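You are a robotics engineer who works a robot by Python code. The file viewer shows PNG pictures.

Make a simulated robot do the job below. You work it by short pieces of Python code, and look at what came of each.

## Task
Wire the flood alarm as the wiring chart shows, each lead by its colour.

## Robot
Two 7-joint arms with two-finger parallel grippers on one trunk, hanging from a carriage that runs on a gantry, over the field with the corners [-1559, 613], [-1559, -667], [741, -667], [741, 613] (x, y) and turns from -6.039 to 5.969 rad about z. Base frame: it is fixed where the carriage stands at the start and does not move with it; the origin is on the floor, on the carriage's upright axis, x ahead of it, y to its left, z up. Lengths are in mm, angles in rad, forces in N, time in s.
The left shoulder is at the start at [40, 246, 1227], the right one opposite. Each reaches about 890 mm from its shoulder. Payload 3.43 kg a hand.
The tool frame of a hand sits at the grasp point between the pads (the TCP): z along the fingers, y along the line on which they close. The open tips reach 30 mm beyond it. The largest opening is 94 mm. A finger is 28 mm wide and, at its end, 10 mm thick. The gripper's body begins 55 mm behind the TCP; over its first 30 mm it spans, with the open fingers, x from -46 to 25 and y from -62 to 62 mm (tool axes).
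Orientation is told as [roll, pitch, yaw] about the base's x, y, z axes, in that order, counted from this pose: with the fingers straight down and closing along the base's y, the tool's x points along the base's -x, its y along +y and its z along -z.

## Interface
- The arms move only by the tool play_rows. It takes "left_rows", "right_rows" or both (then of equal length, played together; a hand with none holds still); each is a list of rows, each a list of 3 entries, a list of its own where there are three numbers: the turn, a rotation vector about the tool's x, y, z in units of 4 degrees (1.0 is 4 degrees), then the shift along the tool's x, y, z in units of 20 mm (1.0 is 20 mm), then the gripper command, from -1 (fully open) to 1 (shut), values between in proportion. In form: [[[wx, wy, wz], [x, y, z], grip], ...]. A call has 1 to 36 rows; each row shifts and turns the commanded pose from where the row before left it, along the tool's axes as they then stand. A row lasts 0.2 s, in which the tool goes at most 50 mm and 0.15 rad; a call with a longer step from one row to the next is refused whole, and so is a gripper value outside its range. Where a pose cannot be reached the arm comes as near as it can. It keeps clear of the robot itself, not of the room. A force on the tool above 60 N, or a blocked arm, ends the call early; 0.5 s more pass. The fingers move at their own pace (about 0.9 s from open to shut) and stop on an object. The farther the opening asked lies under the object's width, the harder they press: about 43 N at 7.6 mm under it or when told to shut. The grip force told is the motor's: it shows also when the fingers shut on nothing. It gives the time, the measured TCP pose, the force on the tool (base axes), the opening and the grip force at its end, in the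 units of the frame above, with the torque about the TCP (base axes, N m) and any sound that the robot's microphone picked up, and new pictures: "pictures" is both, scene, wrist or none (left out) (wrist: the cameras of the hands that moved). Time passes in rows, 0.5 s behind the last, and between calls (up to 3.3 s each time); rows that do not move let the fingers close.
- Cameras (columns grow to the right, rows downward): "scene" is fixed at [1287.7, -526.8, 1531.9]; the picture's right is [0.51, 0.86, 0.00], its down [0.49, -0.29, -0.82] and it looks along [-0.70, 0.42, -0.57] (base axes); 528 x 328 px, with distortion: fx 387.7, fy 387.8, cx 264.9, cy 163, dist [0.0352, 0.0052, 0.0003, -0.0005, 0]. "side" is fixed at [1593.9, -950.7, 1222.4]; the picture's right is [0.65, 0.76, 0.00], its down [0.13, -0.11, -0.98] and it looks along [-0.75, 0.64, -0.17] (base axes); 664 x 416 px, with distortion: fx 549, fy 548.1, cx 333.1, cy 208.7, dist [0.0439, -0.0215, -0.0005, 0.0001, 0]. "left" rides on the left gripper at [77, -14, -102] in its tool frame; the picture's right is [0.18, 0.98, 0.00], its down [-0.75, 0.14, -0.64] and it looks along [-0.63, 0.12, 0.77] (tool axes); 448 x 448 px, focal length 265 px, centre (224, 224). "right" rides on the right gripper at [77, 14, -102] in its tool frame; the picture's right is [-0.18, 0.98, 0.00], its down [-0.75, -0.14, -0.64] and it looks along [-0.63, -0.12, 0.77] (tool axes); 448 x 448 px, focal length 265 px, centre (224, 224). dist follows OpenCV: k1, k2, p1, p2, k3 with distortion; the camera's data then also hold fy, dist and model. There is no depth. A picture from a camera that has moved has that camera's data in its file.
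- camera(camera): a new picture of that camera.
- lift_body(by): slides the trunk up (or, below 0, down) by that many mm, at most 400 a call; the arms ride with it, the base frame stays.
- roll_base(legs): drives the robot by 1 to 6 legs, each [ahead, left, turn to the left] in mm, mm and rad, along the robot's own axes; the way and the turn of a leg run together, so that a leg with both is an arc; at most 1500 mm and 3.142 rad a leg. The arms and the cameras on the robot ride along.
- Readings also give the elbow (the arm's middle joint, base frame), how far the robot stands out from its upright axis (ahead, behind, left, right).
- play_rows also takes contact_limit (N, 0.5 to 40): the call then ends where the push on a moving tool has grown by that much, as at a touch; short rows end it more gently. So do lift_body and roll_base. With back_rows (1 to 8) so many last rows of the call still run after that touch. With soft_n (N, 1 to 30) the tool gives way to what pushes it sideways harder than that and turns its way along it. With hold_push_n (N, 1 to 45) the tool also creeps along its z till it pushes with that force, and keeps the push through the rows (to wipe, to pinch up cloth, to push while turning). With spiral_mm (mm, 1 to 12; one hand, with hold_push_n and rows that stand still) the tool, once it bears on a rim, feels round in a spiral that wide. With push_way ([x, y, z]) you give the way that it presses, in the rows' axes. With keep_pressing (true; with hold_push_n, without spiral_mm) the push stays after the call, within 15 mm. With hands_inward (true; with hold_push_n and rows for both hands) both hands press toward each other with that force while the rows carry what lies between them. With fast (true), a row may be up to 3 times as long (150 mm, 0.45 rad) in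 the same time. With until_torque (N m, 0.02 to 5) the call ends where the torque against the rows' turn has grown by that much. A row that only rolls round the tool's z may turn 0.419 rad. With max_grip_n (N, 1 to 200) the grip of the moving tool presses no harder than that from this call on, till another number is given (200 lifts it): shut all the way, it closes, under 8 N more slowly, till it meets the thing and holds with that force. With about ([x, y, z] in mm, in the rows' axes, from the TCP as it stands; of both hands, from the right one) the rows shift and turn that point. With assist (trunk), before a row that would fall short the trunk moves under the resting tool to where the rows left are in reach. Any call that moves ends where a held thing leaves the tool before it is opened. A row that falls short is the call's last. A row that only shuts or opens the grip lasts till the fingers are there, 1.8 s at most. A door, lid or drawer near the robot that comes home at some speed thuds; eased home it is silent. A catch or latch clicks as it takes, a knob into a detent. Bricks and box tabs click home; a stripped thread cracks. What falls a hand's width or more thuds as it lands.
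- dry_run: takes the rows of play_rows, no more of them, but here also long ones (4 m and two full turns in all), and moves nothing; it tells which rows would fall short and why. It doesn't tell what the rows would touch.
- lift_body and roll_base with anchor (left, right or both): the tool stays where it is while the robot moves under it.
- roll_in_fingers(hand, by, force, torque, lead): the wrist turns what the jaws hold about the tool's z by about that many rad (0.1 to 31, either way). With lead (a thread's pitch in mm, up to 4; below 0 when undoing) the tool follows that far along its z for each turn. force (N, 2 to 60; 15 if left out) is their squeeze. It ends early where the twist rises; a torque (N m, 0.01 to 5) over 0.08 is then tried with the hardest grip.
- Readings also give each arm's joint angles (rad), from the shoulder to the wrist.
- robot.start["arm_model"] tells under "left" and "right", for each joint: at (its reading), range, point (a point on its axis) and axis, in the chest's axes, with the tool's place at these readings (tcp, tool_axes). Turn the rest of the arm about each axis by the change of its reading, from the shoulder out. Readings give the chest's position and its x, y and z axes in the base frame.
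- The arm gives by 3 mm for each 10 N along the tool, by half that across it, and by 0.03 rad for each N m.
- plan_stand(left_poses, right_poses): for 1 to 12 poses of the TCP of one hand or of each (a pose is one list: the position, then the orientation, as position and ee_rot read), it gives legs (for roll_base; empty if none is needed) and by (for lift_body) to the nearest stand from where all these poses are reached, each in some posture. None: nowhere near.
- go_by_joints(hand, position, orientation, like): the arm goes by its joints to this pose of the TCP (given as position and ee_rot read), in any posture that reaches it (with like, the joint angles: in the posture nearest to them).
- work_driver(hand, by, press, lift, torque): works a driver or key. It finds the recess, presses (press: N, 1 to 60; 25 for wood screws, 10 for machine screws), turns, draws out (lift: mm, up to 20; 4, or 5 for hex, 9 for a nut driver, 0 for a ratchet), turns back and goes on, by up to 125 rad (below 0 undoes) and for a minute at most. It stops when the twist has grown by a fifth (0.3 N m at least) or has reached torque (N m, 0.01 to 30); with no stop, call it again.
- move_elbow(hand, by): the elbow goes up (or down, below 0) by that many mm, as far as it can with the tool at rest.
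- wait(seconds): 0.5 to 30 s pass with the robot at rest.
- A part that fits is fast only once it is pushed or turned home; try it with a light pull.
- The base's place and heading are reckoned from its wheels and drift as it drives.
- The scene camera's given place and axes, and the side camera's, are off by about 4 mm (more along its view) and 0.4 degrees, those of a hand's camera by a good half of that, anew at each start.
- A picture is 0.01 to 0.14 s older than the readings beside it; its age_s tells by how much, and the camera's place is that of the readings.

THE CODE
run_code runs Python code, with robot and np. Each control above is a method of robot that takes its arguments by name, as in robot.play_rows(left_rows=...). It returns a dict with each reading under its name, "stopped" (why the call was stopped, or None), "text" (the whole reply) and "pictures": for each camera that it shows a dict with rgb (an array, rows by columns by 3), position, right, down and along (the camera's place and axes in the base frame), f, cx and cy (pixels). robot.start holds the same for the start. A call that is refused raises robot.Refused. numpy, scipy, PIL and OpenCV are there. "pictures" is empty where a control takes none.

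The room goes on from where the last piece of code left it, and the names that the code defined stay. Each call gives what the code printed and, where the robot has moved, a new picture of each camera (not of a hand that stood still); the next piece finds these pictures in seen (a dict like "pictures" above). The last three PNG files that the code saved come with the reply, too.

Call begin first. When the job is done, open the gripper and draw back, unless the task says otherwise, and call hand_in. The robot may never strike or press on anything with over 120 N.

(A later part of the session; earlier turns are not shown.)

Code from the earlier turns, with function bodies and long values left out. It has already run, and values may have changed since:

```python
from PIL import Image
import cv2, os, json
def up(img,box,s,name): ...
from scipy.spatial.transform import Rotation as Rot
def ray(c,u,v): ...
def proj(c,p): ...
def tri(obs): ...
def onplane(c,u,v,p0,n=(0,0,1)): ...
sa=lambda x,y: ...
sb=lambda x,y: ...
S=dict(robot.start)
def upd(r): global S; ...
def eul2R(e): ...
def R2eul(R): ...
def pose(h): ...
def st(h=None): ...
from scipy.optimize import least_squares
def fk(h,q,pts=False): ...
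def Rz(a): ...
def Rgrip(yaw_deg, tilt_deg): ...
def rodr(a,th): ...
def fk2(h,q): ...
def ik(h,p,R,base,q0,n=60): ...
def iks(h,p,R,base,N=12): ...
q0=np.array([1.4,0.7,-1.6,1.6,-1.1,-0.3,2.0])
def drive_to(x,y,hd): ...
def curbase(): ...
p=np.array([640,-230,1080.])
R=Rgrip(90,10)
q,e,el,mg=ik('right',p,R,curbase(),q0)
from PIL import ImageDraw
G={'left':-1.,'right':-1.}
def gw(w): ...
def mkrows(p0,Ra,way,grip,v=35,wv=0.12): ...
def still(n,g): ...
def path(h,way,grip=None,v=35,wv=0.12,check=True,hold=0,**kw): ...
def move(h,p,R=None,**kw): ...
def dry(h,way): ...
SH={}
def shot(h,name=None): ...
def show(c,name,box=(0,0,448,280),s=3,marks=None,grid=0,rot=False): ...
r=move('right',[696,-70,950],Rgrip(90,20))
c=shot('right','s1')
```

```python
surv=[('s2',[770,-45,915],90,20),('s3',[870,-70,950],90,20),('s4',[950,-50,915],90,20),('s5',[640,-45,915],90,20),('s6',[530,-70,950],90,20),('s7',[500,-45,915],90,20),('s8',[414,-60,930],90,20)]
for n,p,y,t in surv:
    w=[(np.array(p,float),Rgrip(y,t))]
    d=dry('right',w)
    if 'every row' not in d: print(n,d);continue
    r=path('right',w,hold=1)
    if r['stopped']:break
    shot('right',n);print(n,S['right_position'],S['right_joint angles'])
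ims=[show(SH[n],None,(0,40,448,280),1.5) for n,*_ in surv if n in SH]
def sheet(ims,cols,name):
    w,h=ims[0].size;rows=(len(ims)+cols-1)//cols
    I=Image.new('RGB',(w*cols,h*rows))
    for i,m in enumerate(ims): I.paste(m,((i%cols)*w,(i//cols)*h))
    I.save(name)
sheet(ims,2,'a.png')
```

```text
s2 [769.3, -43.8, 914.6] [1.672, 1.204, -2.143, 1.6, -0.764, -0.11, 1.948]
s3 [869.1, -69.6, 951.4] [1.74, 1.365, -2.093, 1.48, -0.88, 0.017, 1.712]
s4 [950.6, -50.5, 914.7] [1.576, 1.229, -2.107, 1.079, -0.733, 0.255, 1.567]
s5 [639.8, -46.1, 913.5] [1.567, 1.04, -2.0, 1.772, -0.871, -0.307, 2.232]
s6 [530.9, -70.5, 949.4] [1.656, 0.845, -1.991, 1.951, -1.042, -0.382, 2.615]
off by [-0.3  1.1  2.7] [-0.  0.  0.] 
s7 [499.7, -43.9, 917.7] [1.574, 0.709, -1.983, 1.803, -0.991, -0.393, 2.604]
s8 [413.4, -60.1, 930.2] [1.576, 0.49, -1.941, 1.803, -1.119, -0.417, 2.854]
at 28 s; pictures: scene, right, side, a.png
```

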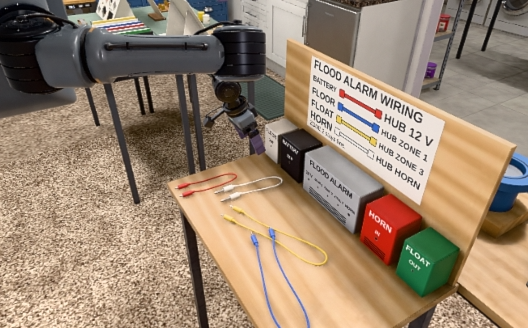

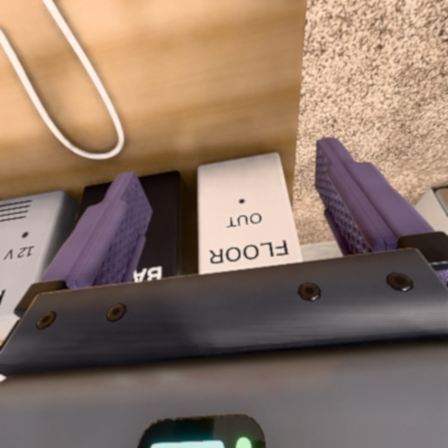

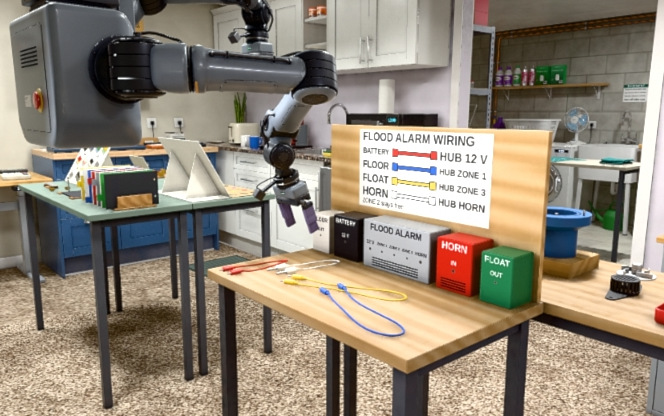

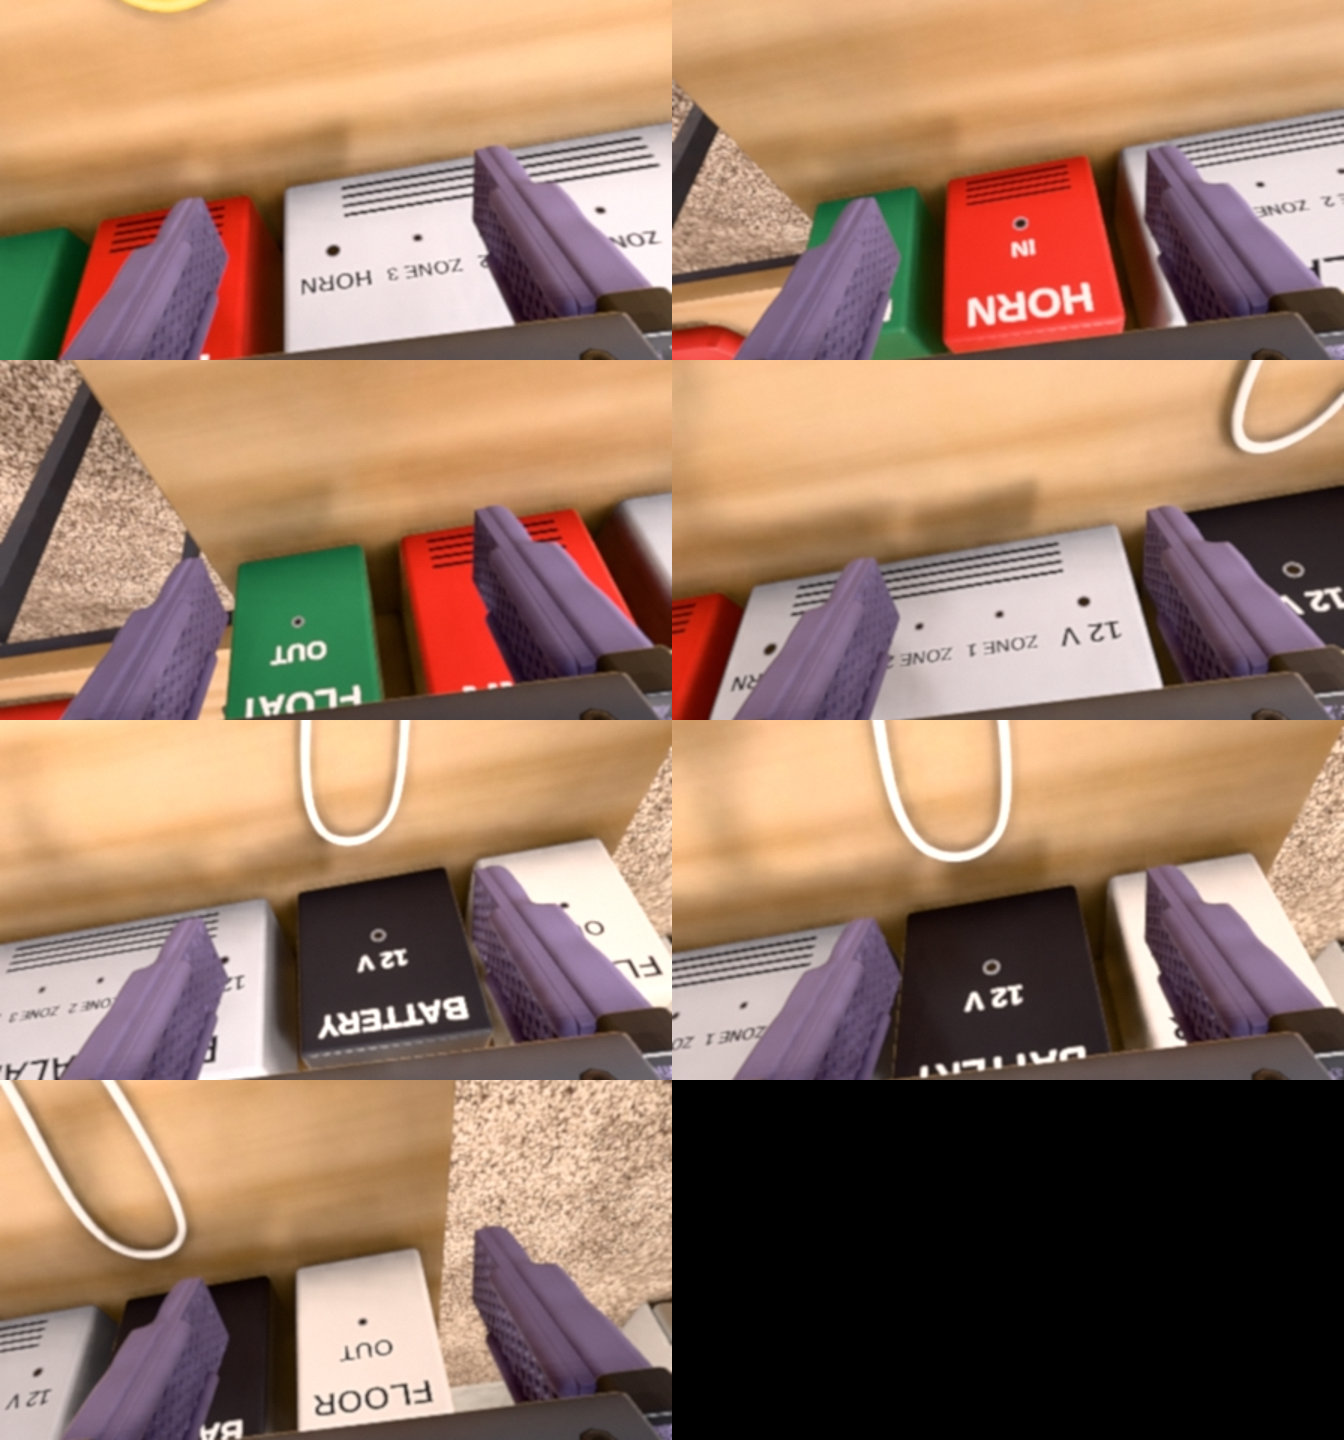

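```python
surv=[('t1',[560,-90,930],90,35),('t2',[690,-70,930],130,25),('t3',[660,-70,935],65,25),('t4',[696,-70,920],90,3),('t5',[690,-180,915],150,15),('t6',[600,-200,915],180,10)]
for n,p,y,t in surv:
    w=[(np.array(p,float),Rgrip(y,t))]
    d=dry('right',w)
    if 'every row' not in d: print(n,d);continue
    r=path('right',w,hold=1)
    if r['stopped']:break
    shot('right',n);print(n,S['right_position'],S['right_joint angles'])
ims=[show(SH[n],None,(0,0,448,280),1.5) for n,*_ in surv if n in SH]
sheet(ims,2,'a.png')
```

```text
t1 [559.5, -89.4, 929.6] [1.569, 1.045, -2.082, 2.119, -0.695, -0.75, 2.374]
t2 [690.1, -69.4, 928.9] [1.702, 1.271, -2.136, 1.759, -0.702, 0.056, 1.347]
t3 [660.2, -68.6, 935.8] [1.583, 1.077, -1.976, 1.908, -1.035, -0.538, 2.765]
t4 [696.3, -71.1, 919.7] [1.669, 1.009, -2.058, 1.593, -1.124, 0.017, 2.155]
t5 [691.3, -180.8, 914.0] [1.677, 1.424, -2.091, 1.977, -0.958, -0.016, 1.025]
t6 [599.2, -198.9, 917.0] [1.681, 1.18, -2.117, 2.091, -1.026, -0.065, 0.848]
at 39 s; pictures: scene, right, side, a.png
```

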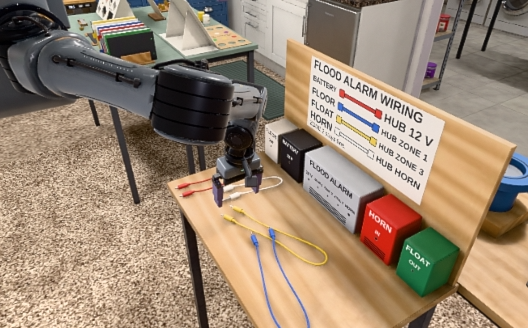

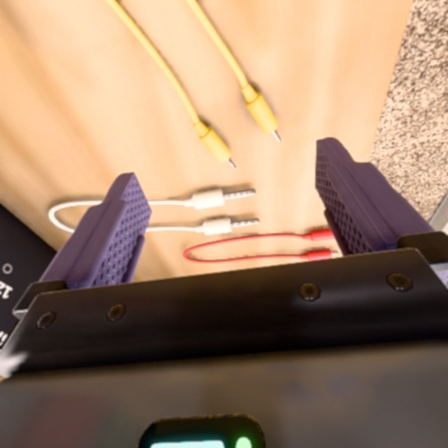

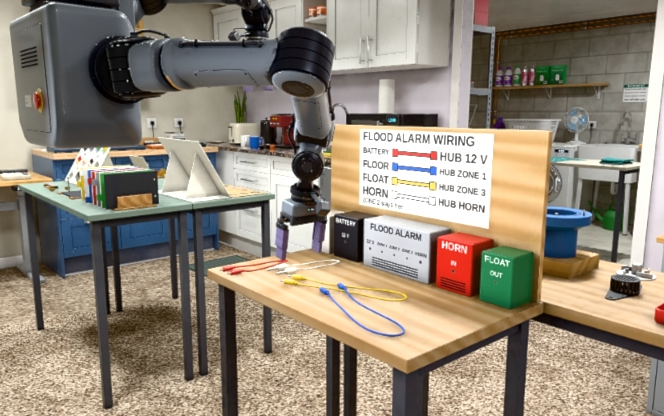

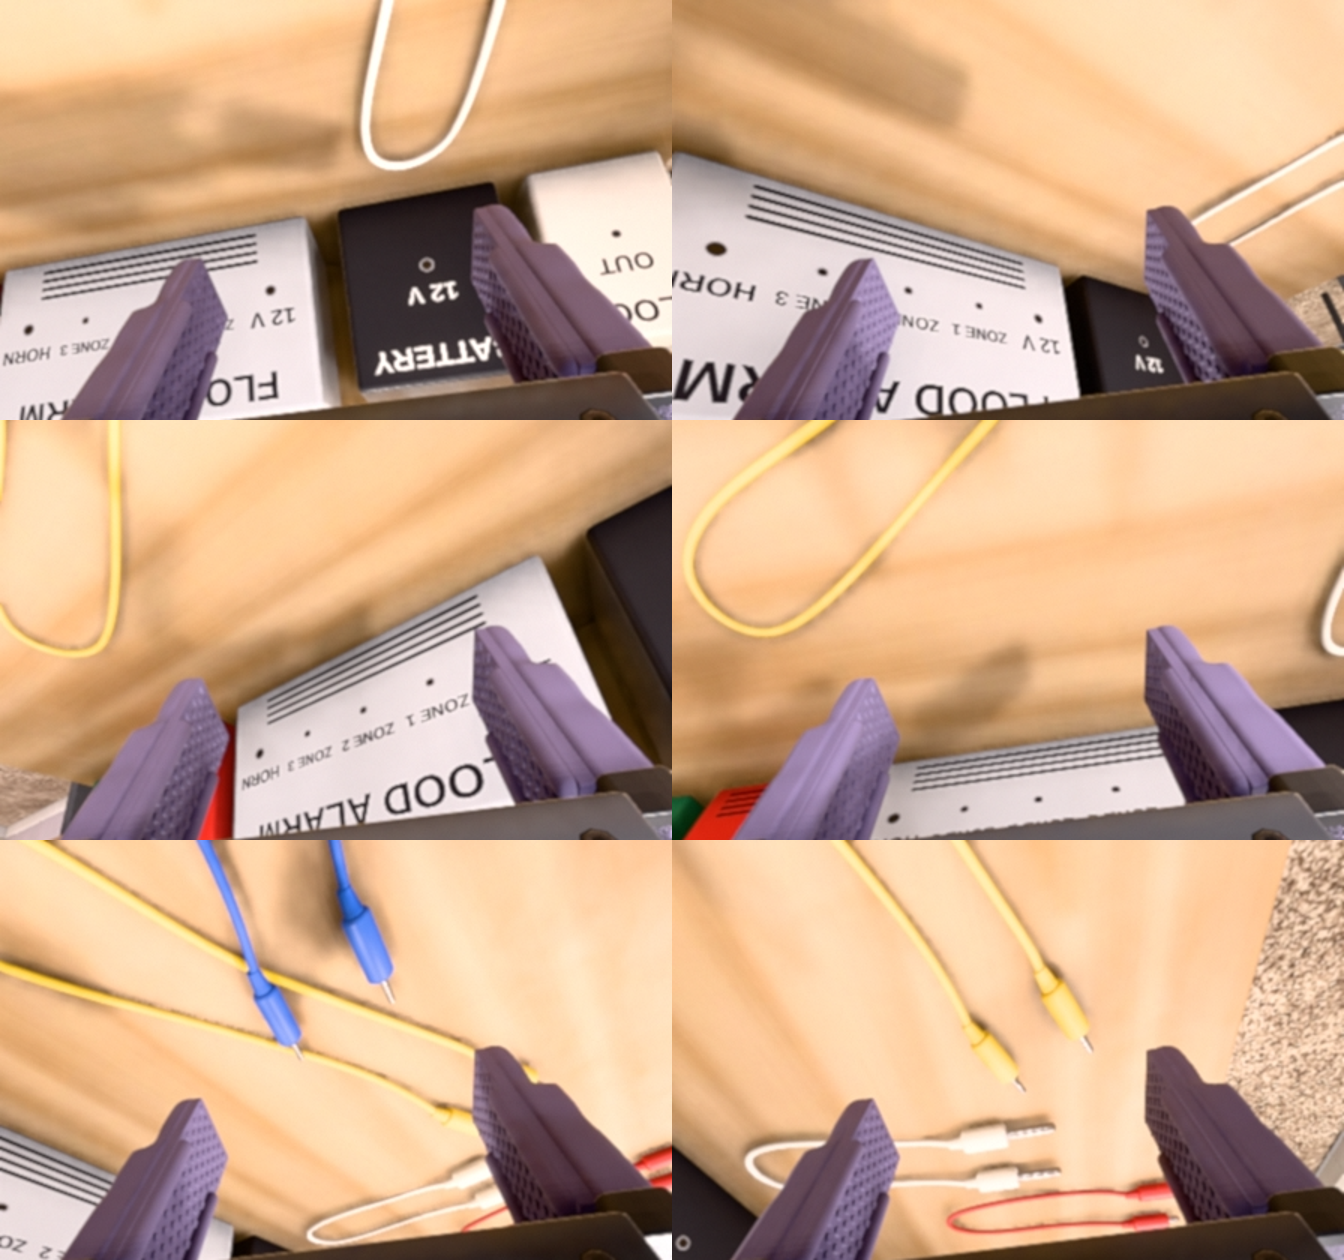

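```python
def hole(c,u,v,rad=2.0,win=3):
    g=c['rgb'].astype(np.float32)[:,:,1] if False else c['rgb'].astype(np.float32).mean(2)
    s=8;W=12;u0,v0=int(round(u)),int(round(v))
    gp=np.pad(g,W,mode='edge')[v0:v0+2*W+1,u0:u0+2*W+1]
    big=cv2.resize(gp,None,fx=s,fy=s,interpolation=cv2.INTER_CUBIC)
    a=cv2.GaussianBlur(big,(0,0),rad*s*0.6)-cv2.GaussianBlur(big,(0,0),rad*s*1.0)
    cu=(u-u0+W+.5)*s-.5;cv_=(v-v0+W+.5)*s-.5
    yy,xx=np.mgrid[:a.shape[0],:a.shape[1]]
    a[(xx-cu)**2+(yy-cv_)**2>(win*s)**2]=1e9
    j,i=np.unravel_index(np.argmin(a),a.shape)
    return np.array([(i+.5)/s-.5-W+u0,(j+.5)/s-.5-W+v0])
def sh1(i,x,y): return ((x-672*(i%2))/1.5-.5,(y-360*(i//2))/1.5+40-.5)
def sh2(i,x,y): return ((x-672*(i%2))/1.5-.5,(y-420*(i//2))/1.5-.5)
f3=lambda x,y:(x/3-.5,y/3-.5)
ob=[('s1','horn',f3(172,653)),('s1','z3',f3(576,588)),('s1','z2',f3(712,566)),('s1','z1',f3(853,543)),
('s2','hh',sh1(0,333,250)),('s2','z3',sh1(0,418,238)),('s2','z1',sh1(0,600,210)),
('s3','horn',sh1(1,1020,223)),('s3','z3',sh1(1,1260,185)),
('s4','float',sh1(2,297,622)),
('s5','hh',sh1(3,770,650)),('s5','z2',sh1(3,919,627)),('s5','z1',sh1(3,999,615)),('s5','12v',sh1(3,1084,602)),('s5','batt',sh1(3,1293,569)),
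('s6','z2',sh1(4,42,990)),('s6','z1',sh1(4,100,980)),('s6','batt',sh1(4,378,935)),
('s7','z1',sh1(5,743,1005)),('s7','batt',sh1(5,992,967)),
('s8','12v',sh1(6,37,1372)),('s8','floor',sh1(6,363,1322)),
('t1','hh',sh2(0,28,330)),('t1','z3',sh2(0,85,321)),('t1','12v',sh2(0,270,290)),('t1','batt',sh2(0,427,265)),('t1','floor',sh2(0,616,234)),
('t2','hh',sh2(1,716,248)),('t2','z3',sh2(1,823,272)),('t2','z2',sh2(1,908,290)),('t2','z1',sh2(1,979,306)),('t2','12v',sh2(1,1038,319)),('t2','batt',sh2(1,1143,341)),
('t3','hh',sh2(2,259,753)),('t3','z3',sh2(2,307,734)),('t3','z2',sh2(2,363,710)),('t3','z1',sh2(2,430,682)),
('t4','hh',sh2(3,893,818)),('t4','z3',sh2(3,964,809)),('t4','z2',sh2(3,1038,799)),('t4','z1',sh2(3,1116,790)),
('s0','hh',(168,231)),('s0','12v',(264.5,216.5)),('t6','batt',sh2(5,683,1243))]
RAD={'hh':3,'horn':2.5,'12v':2.5,'batt':2.2}
OB=[(s,k,hole(SH[s],*uv,rad=RAD.get(k,1.6),win=2)) for s,k,uv in ob]
names=['floor','batt','12v','z1','z2','z3','hh','horn','float']
XS=[414,518,612,654,696,738,780,871,978]
def corr(c,x):
    d=dict(c);R=np.array([c['right'],c['down'],c['along']]).T
    U,_,Vt=np.linalg.svd(R);R=U@Vt
    d['position']=np.array(c['position'])+R@x[:3];R2=R@Rot.from_rotvec(x[3:6]).as_matrix()
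    d['right'],d['down'],d['along']=R2.T;d['cx']=c['cx']-.5;d['cy']=c['cy']-.5
    return d
def res(x):
    Pn=x[6:].reshape(-1,3);r=[]
    for s,k,uv in OB: r+=list(proj(corr(SH[s],x),Pn[names.index(k)])-uv)
    r+=list(x[:3]/2.*.4)+list(x[3:6]/0.005*.4)
    r+=[(Pn[8,2]-Pn[7,2])*.5]
    return np.array(r)
x0=np.r_[np.zeros(6),np.array([[x,17,875] for x in XS]).ravel()]
s=least_squares(res,x0,loss='soft_l1',f_scale=0.5,x_scale='jac')
CAL={'right':s.x[:6].copy(),'left':np.zeros(6)};print(s.x[:3],np.degrees(s.x[3:6]))
SOCK=dict(zip(names,s.x[6:].reshape(-1,3)))
for k in names: print(k,SOCK[k])
rr=res(s.x)[:2*len(OB)].reshape(-1,2);print(rr.std(0))
for (a,b,_),e in zip(OB,rr): print(a,b,e,end='; ')
cov=np.linalg.inv(s.jac.T@s.jac)*.16;print(np.sqrt(np.diag(cov))[:3],np.degrees(np.sqrt(np.diag(cov))[3:6]))
```

```text
[0.35 1.28 5.4 ] [0.13 0.07 0.03]
floor [408.08  19.94 871.33]
batt [514.75  18.48 870.21]
12v [610.21  19.04 870.83]
z1 [652.58  18.22 871.31]
z2 [694.32  17.03 872.43]
z3 [736.73  19.45 870.65]
hh [778.94  18.7  870.73]
horn [874.13  20.98 869.83]
float [980.12  19.57 869.83]
[8.21 1.19]
s1 horn [0.05 0.33]; s1 z3 [-0.59 -0.04]; s1 z2 [-0.58 -0.19]; s1 z1 [-0.84 -0.31]; s2 hh [-0.19  0.01]; s2 z3 [0.14 0.54]; s2 z1 [0.67 0.05]; s3 horn [-0.04 -0.3 ]; s3 z3 [ 0.33 -0.68]; s4 float [-0. -0.]; s5 hh [0.01 0.94]; s5 z2 [-0.06  1.46]; s5 z1 [0.2 1.1]; s5 12v [0.73 0.88]; s5 batt [-0.11  0.01]; s6 z2 [38.   -3.97]; s6 z1 [40.61 -4.43]; s6 batt [0.17 1.35]; s7 z1 [-0.06  0.91]; s7 batt [ 0.09 -0.05]; s8 12v [-0.6  -2.69]; s8 floor [ 0.08 -1.22]; t1 hh [1.14 0.1 ]; t1 z3 [1.74 0.2 ]; t1 12v [1.04 0.08]; t1 batt [-0.47 -0.67]; t1 floor [-0.07  1.04]; t2 hh [ 2.   -0.53]; t2 z3 [-0.31 -0.53]; t2 z2 [0.72 0.05]; t2 z1 [-0.23 -0.51]; t2 12v [-0.48 -0.68]; t2 batt [ 0.77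 -2.54]; t3 hh [-0.73 -0.74]; t3 z3 [-0.1  -0.53]; t3 z2 [-0.97  0.02]; t3 z1 [-0.79 -0.23]; t4 hh [-0.52  0.26]; t4 z3 [-0.03  0.73]; t4 z2 [-0.03  0.28]; t4 z1 [-0.02  0.26]; s0 hh [-0.91  0.4 ]; s0 12v [-0.64  0.21]; t6 batt [-0.18  0.57]; [0.71 0.94 0.51] [0.12 0.12 0.07]
at 39 s; pictures: none, as the robot has not moved
```

```python
OB=[(s_,({'z2':'z3','z1':'z2'}.get(k,k) if s_=='s6' else k),uv) for s_,k,uv in OB]
shots=sorted(set(o[0] for o in OB))
def corr2(c,x,n):
    d=corr(c,x);Rn=Rot.from_rotvec(n[3:]).as_matrix()
    d['position']=c['tcp']+Rn@(d['position']-c['tcp'])+n[:3]
    for k in('right','down','along'): d[k]=Rn@d[k]
    return d
def res(x):
    Pn=x[6:33].reshape(-1,3);N=x[33:].reshape(-1,6);r=[]
    C={s_:corr2(SH[s_],x[:6],N[i]) for i,s_ in enumerate(shots)}
    for s_,k,uv in OB: r+=list((proj(C[s_],Pn[names.index(k)])-uv)/0.2)
    r+=list(x[:3]/2.)+list(x[3:6]/0.005)
    r+=list((Pn[:,2]-Pn[:,2].mean())/.3)
    r+=list((N/[.4,.4,.4,.0015,.0015,.0015]).ravel())
    return np.array(r)
x0=np.r_[s.x[:33],np.zeros(6*len(shots))]
s2=least_squares(res,x0,loss='soft_l1',f_scale=2,x_scale='jac',max_nfev=30)
CAL['right']=s2.x[:6].copy();print(s2.x[:3],np.degrees(s2.x[3:6]))
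SOCK=dict(zip(names,s2.x[6:33].reshape(-1,3)))
for k in names: print(k,SOCK[k])
rr=res(s2.x)[:2*len(OB)].reshape(-1,2)*.2;print(rr.std(0))
for n,v in zip(shots,s2.x[33:].reshape(-1,6)): print(n,v[:3],v[3:]*1000)
cov=np.linalg.inv(s2.jac.T@s2.jac);print(np.sqrt(np.diag(cov))[:3],np.degrees(np.sqrt(np.diag(cov))[3:6]),np.sqrt(np.diag(cov))[6:33].reshape(-1,3))
for n in shots[:6]:
    c=SH[n];print(n,c['R'].T@(c['position']-c['tcp']),c['R'].T@c['along'],c['age_s'])
```

```text
[-1.05 -0.14  5.87] [ 0.12  0.07 -0.03]
floor [409.81  18.55 869.18]
batt [515.67  18.74 869.01]
12v [611.68  18.21 869.44]
z1 [653.63  18.19 869.27]
z2 [695.75  18.08 869.42]
z3 [737.87  18.29 869.34]
hh [780.42  18.81 869.03]
horn [874.71  18.86 869.17]
float [981.03  17.7  869.23]
[0.19 0.17]
s0 [0.48 0.01 0.16] [ 0.59 -2.28 -1.28]
s1 [ 0.43 -0.24 -0.21] [-0.53 -1.23 -0.19]
s2 [ 0.02 -0.26  0.38] [ 0.15 -0.27  0.43]
s3 [-0.43 -0.4  -0.25] [-0.73  0.34  0.92]
s4 [-0.  0. -0.] [0. 0. 0.]
s5 [-0.26  0.5   0.47] [ 0.66 -0.43 -0.89]
s6 [-0.22  0.62  1.51] [1.65 0.28 0.03]
s7 [-0.36  0.37  0.37] [0.54 0.7  0.1 ]
s8 [ 0.19 -1.14 -1.46] [-1.48  2.   -2.52]
t1 [-0.08  0.64 -0.26] [0.05 0.23 1.34]
t2 [ 0.08 -0.07 -1.23] [-0.95 -0.25  3.64]
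t3 [ 0.29 -0.15 -0.28] [-0.47  0.78 -0.83]
t4 [0.09 0.06 0.33] [ 0.44 -0.77  0.2 ]
t6 [-0.2  -0.11  0.06] [0.11 0.2  0.74]
[0.68 1.03 0.69] [0.12 0.09 0.07] [[0.69 0.82 1.2 ]
 [0.65 0.57 1.18]
 [0.67 0.49 1.17]
 [0.64 0.42 1.15]
 [0.64 0.43 1.16]
 [0.63 0.45 1.17]
 [0.62 0.53 1.18]
 [0.69 0.67 1.19]
 [0.79 1.06 1.2 ]]
s0 [  76.64   15.71 -102.86] [-0.63 -0.12  0.77] 0.094
s1 [  76.21   14.52 -101.53] [-0.63 -0.12  0.77] 0.082
s2 [  76.77   13.93 -101.14] [-0.63 -0.12  0.77] 0.086
s3 [  76.41   12.39 -102.7 ] [-0.63 -0.12  0.77] 0.076
s4 [  76.66   14.34 -103.02] [-0.63 -0.12  0.77] 0.08
s5 [  75.49   13.12 -100.67] [-0.63 -0.12  0.77] 0.09
at 39 s; pictures: none, as the robot has not moved
```

```python
r=robot.camera(camera='right');print(r.keys());print(r['text'])
def rel(r,h='right'):
    c=r['pictures'][h];p=np.array(r[h+'_position']);R=eul2R(r[h+'_ee_rot'])
    return R.T@(c['position']-p)
for i in range(3):
    r=upd(robot.play_rows(right_rows=still(2,-1),pictures='wrist'))
    print(r['right_position'],r['right_ee_rot'],r['pictures']['right']['position'],rel(r),r['right_joint angles'],r['chest position'],r['right_contact_force'])
    r=robot.camera(camera='right');print('   ',r['pictures']['right']['position'],r.get('right_position'))
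```

```text
dict_keys(['stopped', 'text', 'taken', 'pictures'])
taken
[599.2, -198.8, 916.8] [0.001, -0.177, 3.139] [ 693.5 -212.9 1004.9] [  77.35   13.96 -103.32] [1.681, 1.182, -2.117, 2.089, -1.026, -0.063, 0.848] [292.0, -567.9, 1296.4] [0.1, 0.3, 1.4]
    [ 693.5 -212.9 1004.9] None
[599.3, -198.8, 916.8] [0.001, -0.177, 3.139] [ 693.6 -212.9 1004.9] [  77.35   13.96 -103.32] [1.681, 1.182, -2.117, 2.089, -1.026, -0.063, 0.848] [292.0, -567.9, 1296.4] [-0.5, -0.4, -0.4]
    [ 693.6 -212.9 1004.9] None
[599.3, -198.8, 916.9] [0.001, -0.177, 3.139] [ 693.6 -212.9 1004.9] [  77.37   13.96 -103.22] [1.681, 1.182, -2.117, 2.089, -1.026, -0.063, 0.848] [292.0, -567.9, 1296.4] [-0.1, 0.9, 0.2]
    [ 693.6 -212.9 1004.9] None
at 41 s; pictures: scene, side
```

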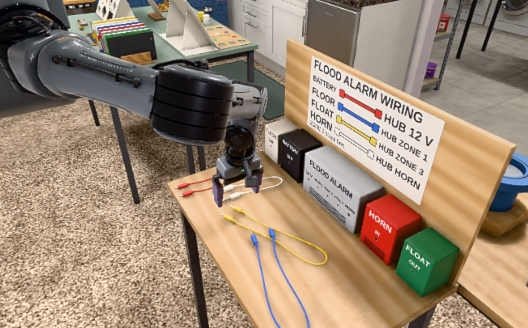

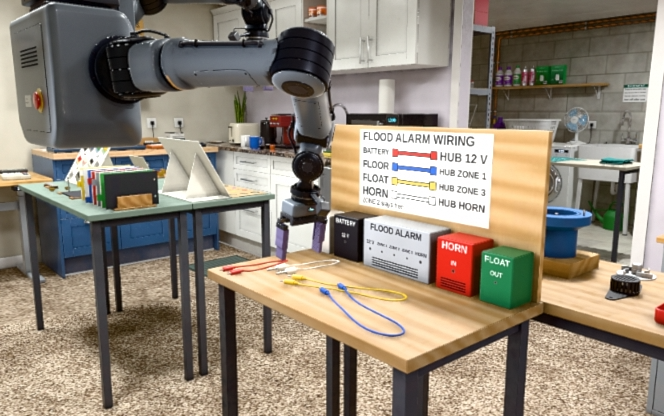

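```python
def cc(c,h='right'): return corr(c,CAL[h])
surv=[('u1',[690,-175,885],165,0),('u2',[690,-200,890],110,0),('u3',[690,-185,890],220,0)]
for n,p,y,t in surv:
    w=[(np.array(p,float),Rgrip(y,t))]
    d=dry('right',w)
    if 'every row' not in d: print(n,d);continue
    r=path('right',w,hold=1)
    if r['stopped']:break
    shot('right',n);print(n,S['right_position'],S['right_joint angles'])
for (n,*_),f in zip(surv,'abc'): show(SH[n],f+'.png',(100,0,380,240),4,grid=20)
```

```text
u1 [690.4, -175.0, 885.5] [1.625, 1.19, -2.124, 1.88, -1.08, -0.122, 0.913]
u2 [689.0, -200.3, 888.7] [1.576, 1.26, -2.066, 1.965, -1.112, -0.183, 1.897]
u3 [691.0, -184.0, 891.2] [1.639, 1.215, -2.133, 1.925, -1.091, -0.147, -0.035]
at 48 s; pictures: scene, right, side, a.png, b.png, c.png
```

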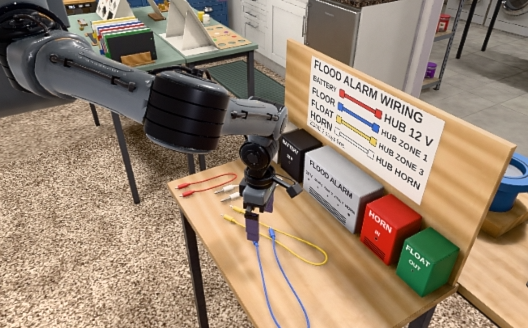

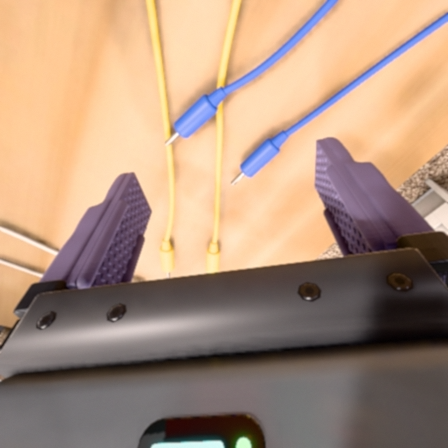

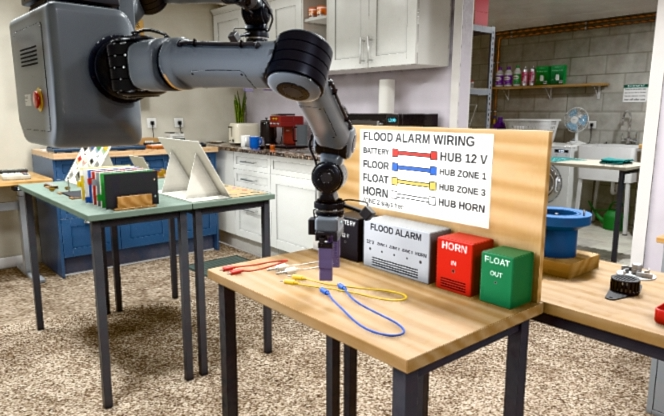

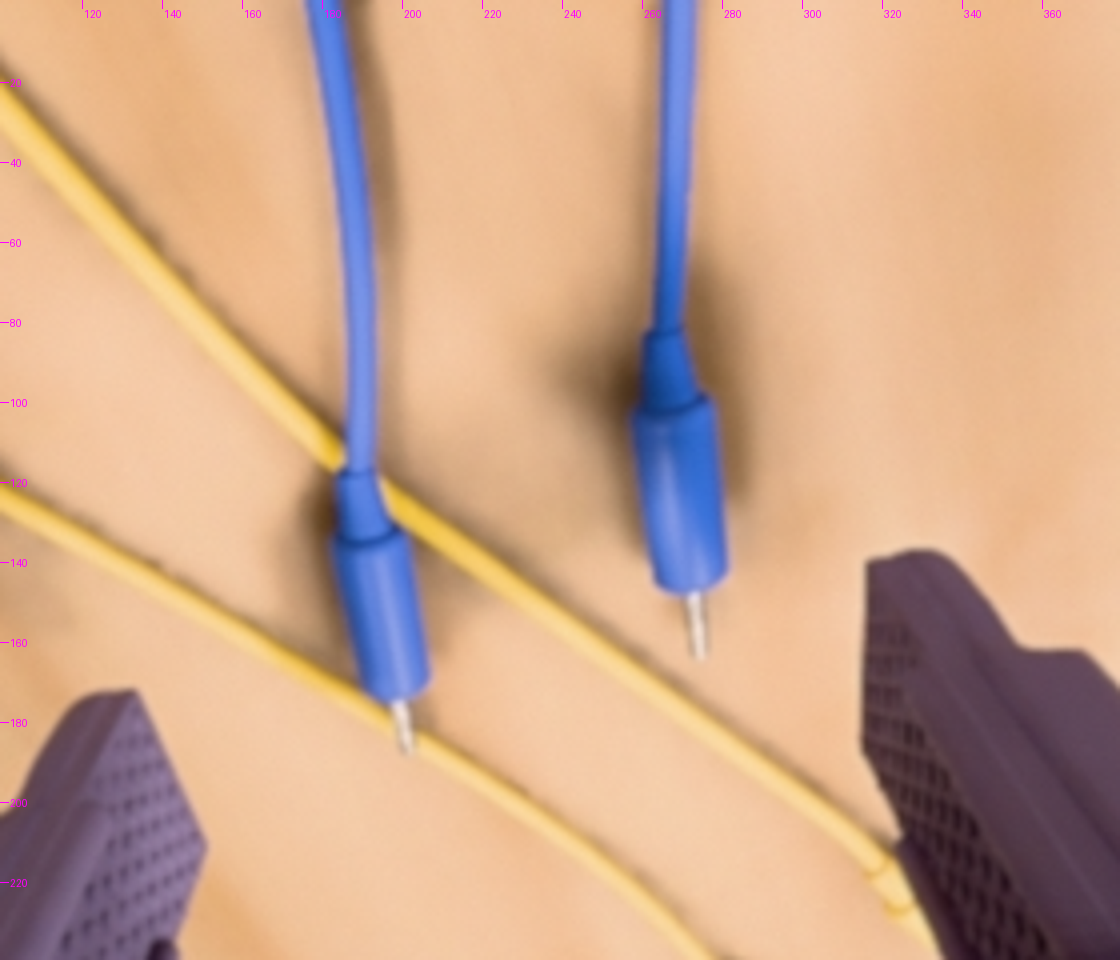

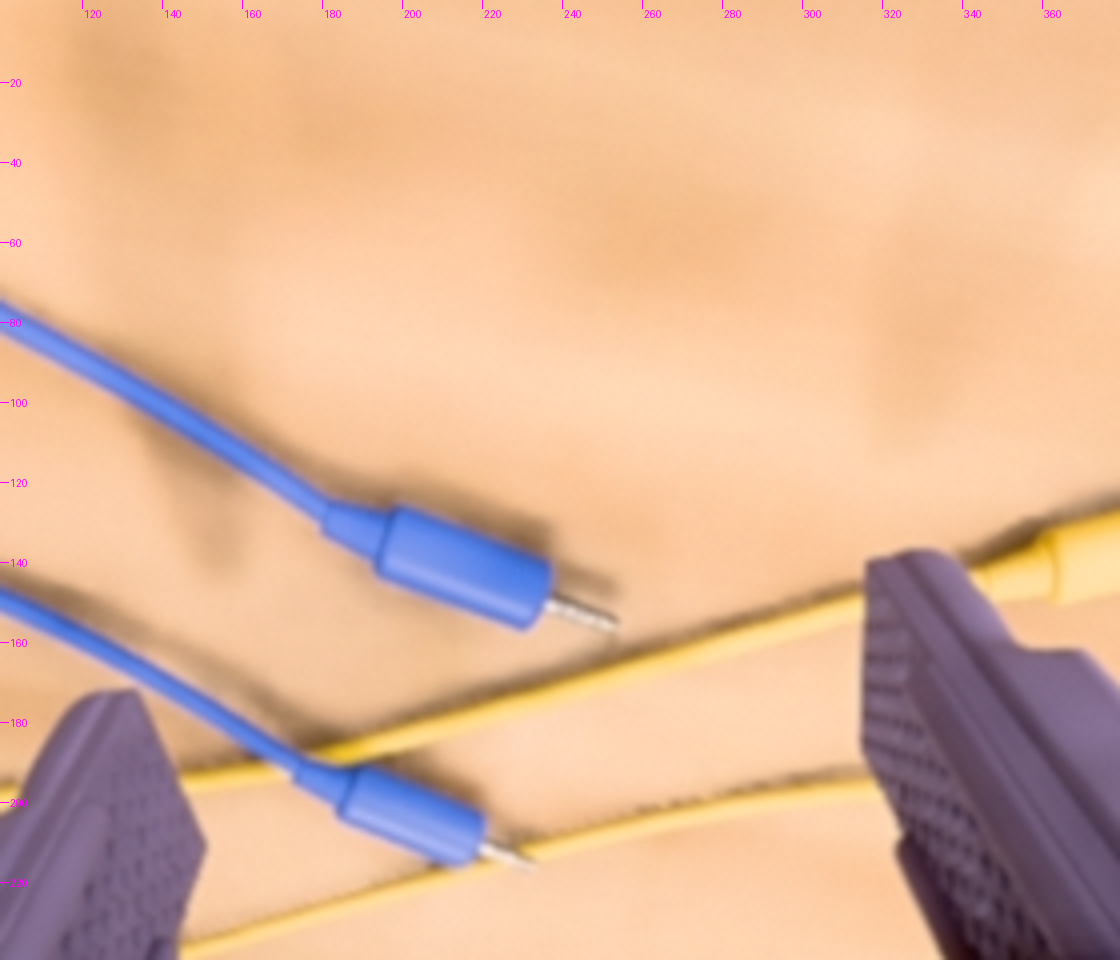

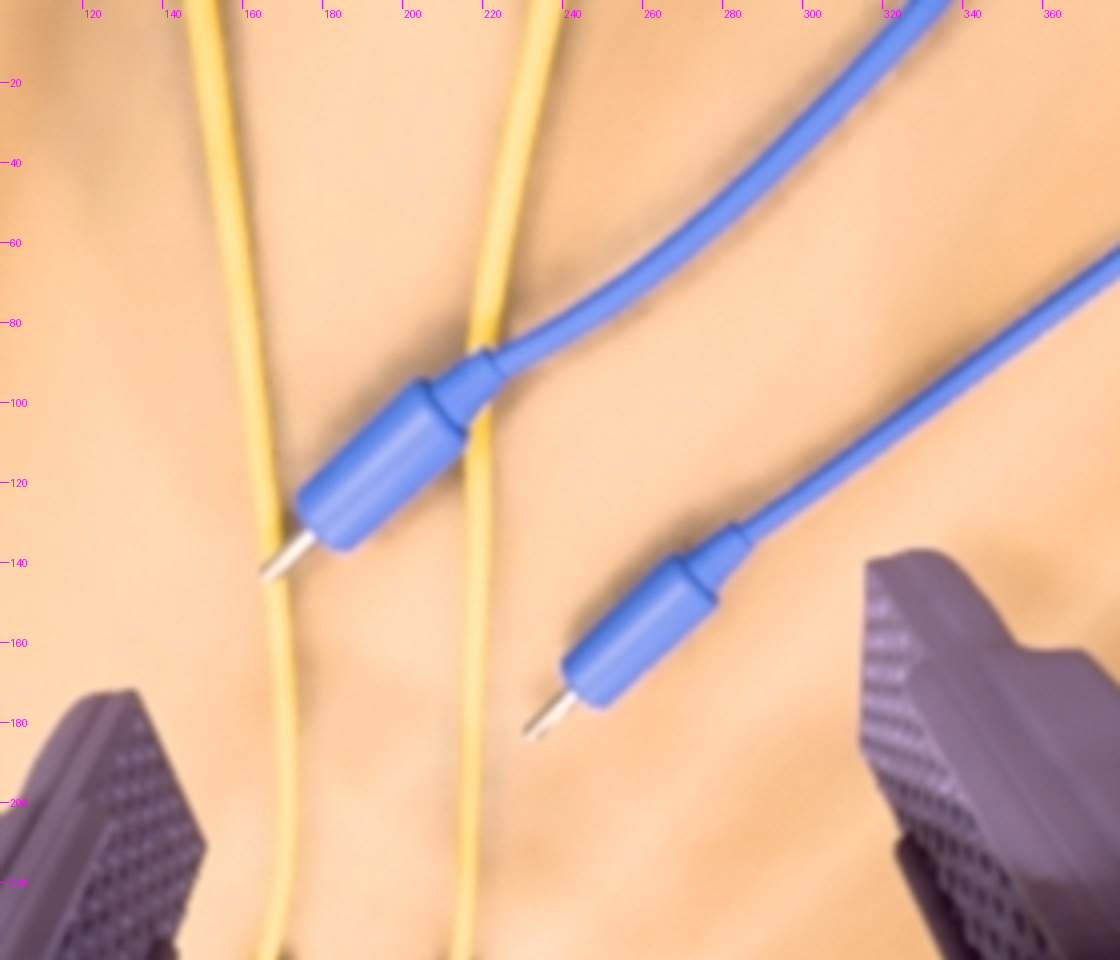

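```python
f4=lambda x,y:(100+x/4-.5,y/4-.5)
def T3(a): return tri([(cc(SH[n]),*f4(*xy)) for n,xy in zip(['u1','u2','u3'],a)])
b2t=T3([(701,657),(618,628),(527,737)]);b2r=T3([(665,335),(326,516),(742,535)])
b1t=T3([(407,751),(533,869),(263,578)]);b1r=T3([(358,476),(298,772),(495,365)])
for v in(b2t,b2r,b1t,b1r):print(*v)
print(np.linalg.norm(b2t[0]-b2r[0]),np.linalg.norm(b1t[0]-b1r[0]))
def circ(c0,a,r,n=24):
    e1=np.cross(a,[0,0,1.]);e1/=np.linalg.norm(e1);e2=np.cross(a,e1);t=np.linspace(0,2*np.pi,n+1)
    return c0+r*(np.outer(np.cos(t),e1)+np.outer(np.sin(t),e2))
# model: list of (s0,s1,r0,r1), s measured back from the tip
PM={'jack':[(0,14,1.75,1.75),(14,42,6.5,6.5),(42,54,4.3,3.)]}
def draw_plug(im,c,box,s,tip,a,model,col=(255,0,0)):
    d=ImageDraw.Draw(im)
    for s0,s1,r0,r1 in model:
        pts=np.vstack([proj(c,circ(tip-a*s0,a,r0)),proj(c,circ(tip-a*s1,a,r1))])
        pts=((pts+.5-box[:2])*s).astype(np.float32);hl=cv2.convexHull(pts)[:,0]
        d.line([tuple(p) for p in hl]+[tuple(hl[0])],fill=col)
def unit(v): v=np.array(v,float);return v/np.linalg.norm(v)
def plugview(c,tip,a,model,s=7,half=50):
    m=proj(c,tip-a*model[-1][1]/2).round().astype(int);box=np.array([m[0]-half,m[1]-half,m[0]+half,m[1]+half])
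    im=show(c,None,tuple(box),s);draw_plug(im,c,box,s,tip,a,model);return im
a2=unit(b2t[0]-b2r[0])
sheet([plugview(cc(SH[n]),b2t[0],a2,PM['jack'],s=6) for n in['u1','u2','u3','t5']],2,'a.png')
```

```text
[ 670.61 -201.    826.3 ] [1.44 1.18 0.29]
[ 718.51 -211.6   826.01] [1.25 0.82 0.47]
[ 675.13 -149.16  826.22] [1.45 0.96 0.53]
[ 720.71 -165.66  828.15] [1.08 0.82 0.32]
49.066371499646074 48.51427358576853
at 48 s; pictures: a.png
```

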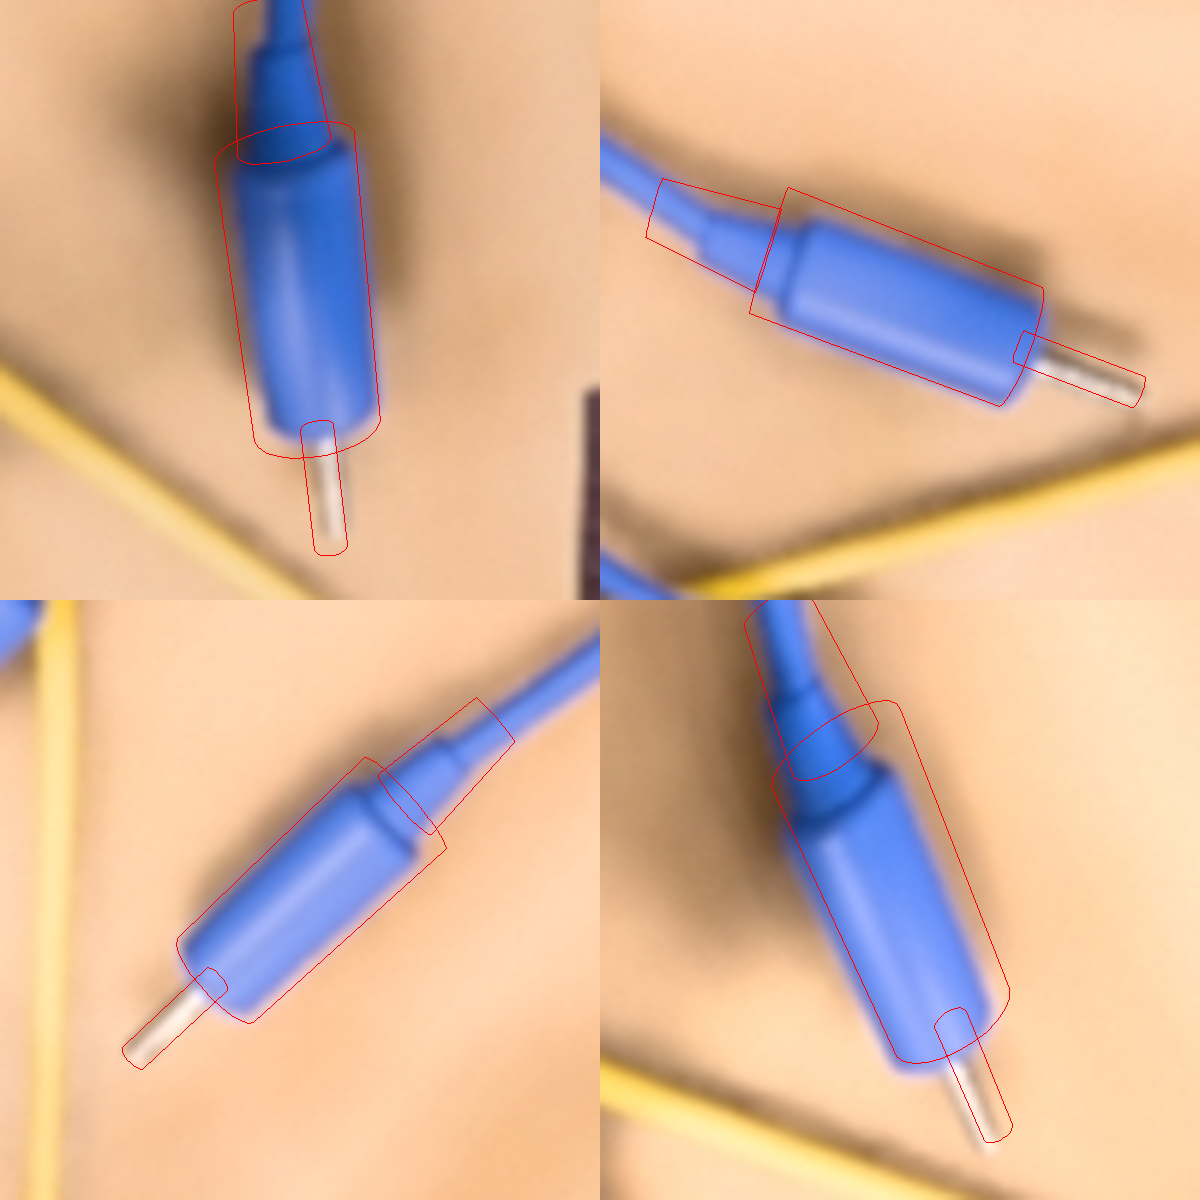

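```python
PM={'jack':[(0,13.5,1.6,1.6),(13.5,39.3,5.8,5.8),(39.3,49,4.0,2.7)]}
def rel(h,d,grip=None,v=20,hold=0,rv=None,**kw):
    # relative shift d (base axes), optional turn rv (base axes)
    if grip is not None: G[h]=grip
    p,R=pose(h);R1=R if rv is None else Rot.from_rotvec(rv).as_matrix()@R
    rows=mkrows(p,R,[(p+np.array(d,float),R1)],G[h],v)+still(hold,G[h])
    r=upd(robot.play_rows(**{h+'_rows':rows},**kw))
    print(h,'p',S[h+'_position'],'F',S[h+'_contact_force'],'M',S[h+'_moment'],'w',S[h+'_width'],'stop:',r['stopped'])
    return r
move('right',[620,-90,875],Rgrip(165,0),grip=gw(30),hold=2);st('right')
r=rel('right',[0,0,-17],v=8,contact_limit=3)
r=rel('right',[0,0,-14],v=1.0,contact_limit=2.5);print(r['text'])
```

```text
right p [619.3, -89.5, 875.2] rot [0.002, 0.0, 2.875] F [-0.1, -0.8, 0.0] M [0.0, -0.01, -0.02] w 29.2 g 0.1 q [1.487, 0.876, -1.958, 1.614, -1.122, -0.07, 1.004] el [777.0, -287.7, 1267.1]
t 50.4 stopped None base [292.1, -567.3, 1.572] chest [291.1, -568.1, 1299.6]
right p [619.1, -90.2, 857.2] F [0.4, -0.1, -0.1] M [0.02, 0.0, 0.01] w 29.2 stop: None
right p [618.2, -91.1, 850.7] F [0.2, -1.4, 0.7] M [0.01, 0.02, 0.01] w 29.2 stop: stopped in row 10 (right hand): the force on the tool changed by as much as was asked; the commanded pose now lies on the row's line, as far along as the tool got
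time: 54.1
left_position: [193.1, -41.9, 1305.3]
left_ee_rot: [0.001, 0.0, 1.574]
left_contact_force: [0.0, 0.1, 0.4]
left_moment: [-0.02, 0.01, 0.01]
left_width: 94.1
left_gripper_force: 0.0
left_joint angles: [2.409, 0.138, -2.142, 1.307, -1.452, 0.897, 2.545]
left_elbow: [22.7, -289.3, 1537.5]
right_position: [618.2, -91.1, 850.7]
right_ee_rot: [0.002, 0.001, 2.876]
right_contact_force: [0.2, -1.4, 0.7]
right_moment: [0.01, 0.02, 0.01]
right_width: 29.2
right_gripper_force: 0.2
right_joint angles: [1.436, 0.857, -1.967, 1.571, -1.075, -0.086, 0.979]
right_elbow: [773.2, -284.0, 1252.4]
right joints allow a turn about the tool's z of: [2.094, -4.189]
trunk travel left (down, up): [-773.0, 8.0]
robot x, y, heading: [292.1, -567.3, 1.572]
stands out: [580.0, 94.0, 348.0, 563.0]
chest position: [291.1, -568.1, 1299.6]
chest axes: [[-0.0034, 1.0, 0.0], [-1.0, -0.0034, 0.0], [0.0, 0.0, 1.0]]
stopped in row 10 (right hand): the force on the tool changed by as much as was asked; the commanded pose now lies on the row's line, as far along as the tool got
at 54 s; pictures: scene, right, side
```

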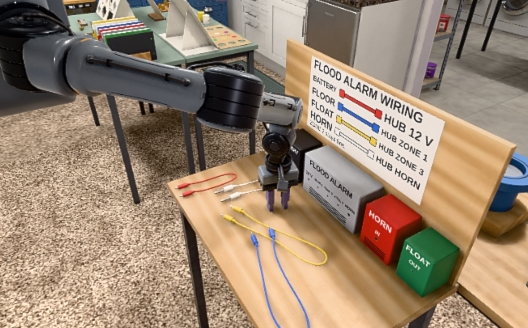

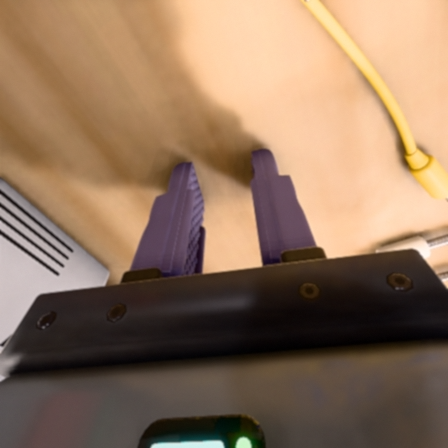

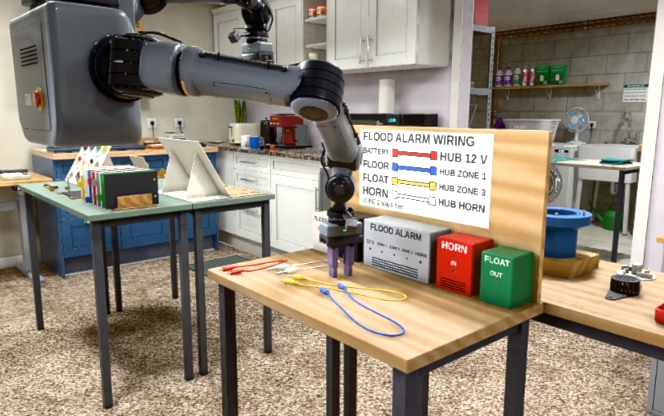

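```python
r=rel('right',[0,0,-1],v=1.0,hold=4)
r=rel('right',[0,0,-1],v=1.0,hold=4)
r=rel('right',[0,0,2.5],v=1.0,hold=4)
r=rel('right',[0,0,40],hold=1)
```

```text
right p [618.2, -91.0, 850.7] F [1.2, -1.2, 2.7] M [0.03, 0.0, 0.0] w 29.1 stop: None
right p [618.2, -91.0, 850.6] F [0.6, -2.4, 5.8] M [0.02, -0.05, -0.01] w 29.1 stop: None
right p [618.0, -90.3, 850.7] F [-0.4, -0.5, 0.0] M [0.02, -0.01, 0.02] w 29.8 stop: None
right p [619.7, -90.4, 890.2] F [-0.8, 0.6, 0.2] M [0.06, -0.02, 0.0] w 29.8 stop: None
at 59 s; pictures: scene, right, side
```

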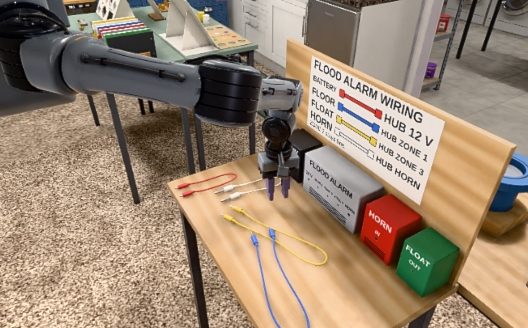

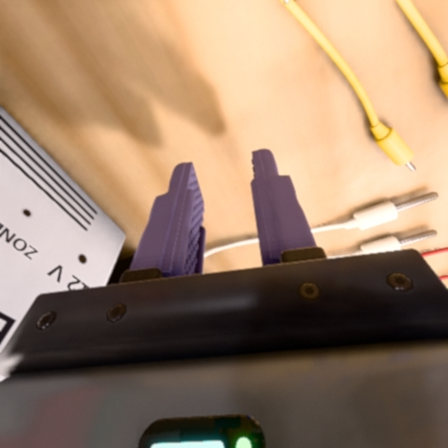

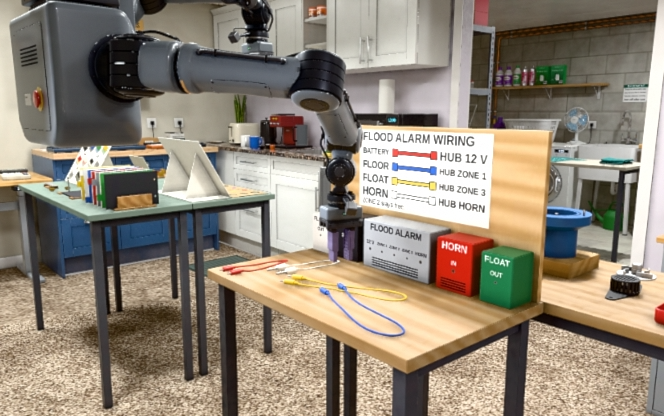

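```python
TZ=820.4
def meancam(h,L):
    ps=np.mean([c['R'].T@(c['position']-c['tcp']) for c in L],0)
    M=np.mean([c['R'].T@np.array([c['right'],c['down'],c['along']]).T for c in L],0)
    U,_,Vt=np.linalg.svd(M);M=U@Vt
    return dict(position=ps,right=M[:,0],down=M[:,1],along=M[:,2],f=L[0]['f'],cx=224.,cy=224.)
NOM={'right':meancam('right',list(SH.values()))};print(NOM)
def tcam(h='right',c=None):
    d=corr(NOM[h],CAL[h])
    if c is not None: d['rgb']=c['rgb']
    return d
def fingerbox(w):
    return np.array([[x,y,z] for x in(14,-14) for y in(-w/2,w/2) for z in(30,0)])
c30=shot('right','f30')
rel('right',[0,0,0],grip=gw(11),hold=3);c11=shot('right','f11');w11=S['right_width']
ims=[]
for c,w in((c30,29.6),(c11,w11)):
    ims.append(show(c,None,(170,130,290,280),6,marks=proj(tcam(),fingerbox(w)),grid=10))
sheet(ims,2,'a.png')
show(SH['u2'],'b.png',(100,120,380,280),5,marks=proj(tcam(),fingerbox(94)),grid=10)
```

```text
{'right': {'position': array([  76.33,   14.17, -102.21]), 'right': array([-0.18,  0.98,  0.  ]), 'down': array([-0.75, -0.14, -0.64]), 'along': array([-0.63, -0.12,  0.77]), 'f': 264.9, 'cx': 224.0, 'cy': 224.0}}
right p [619.8, -90.4, 890.2] F [-0.2, 0.2, -0.2] M [0.02, 0.04, -0.04] w 10.6 stop: None
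at 60 s; pictures: scene, right, side, a.png, b.png
```

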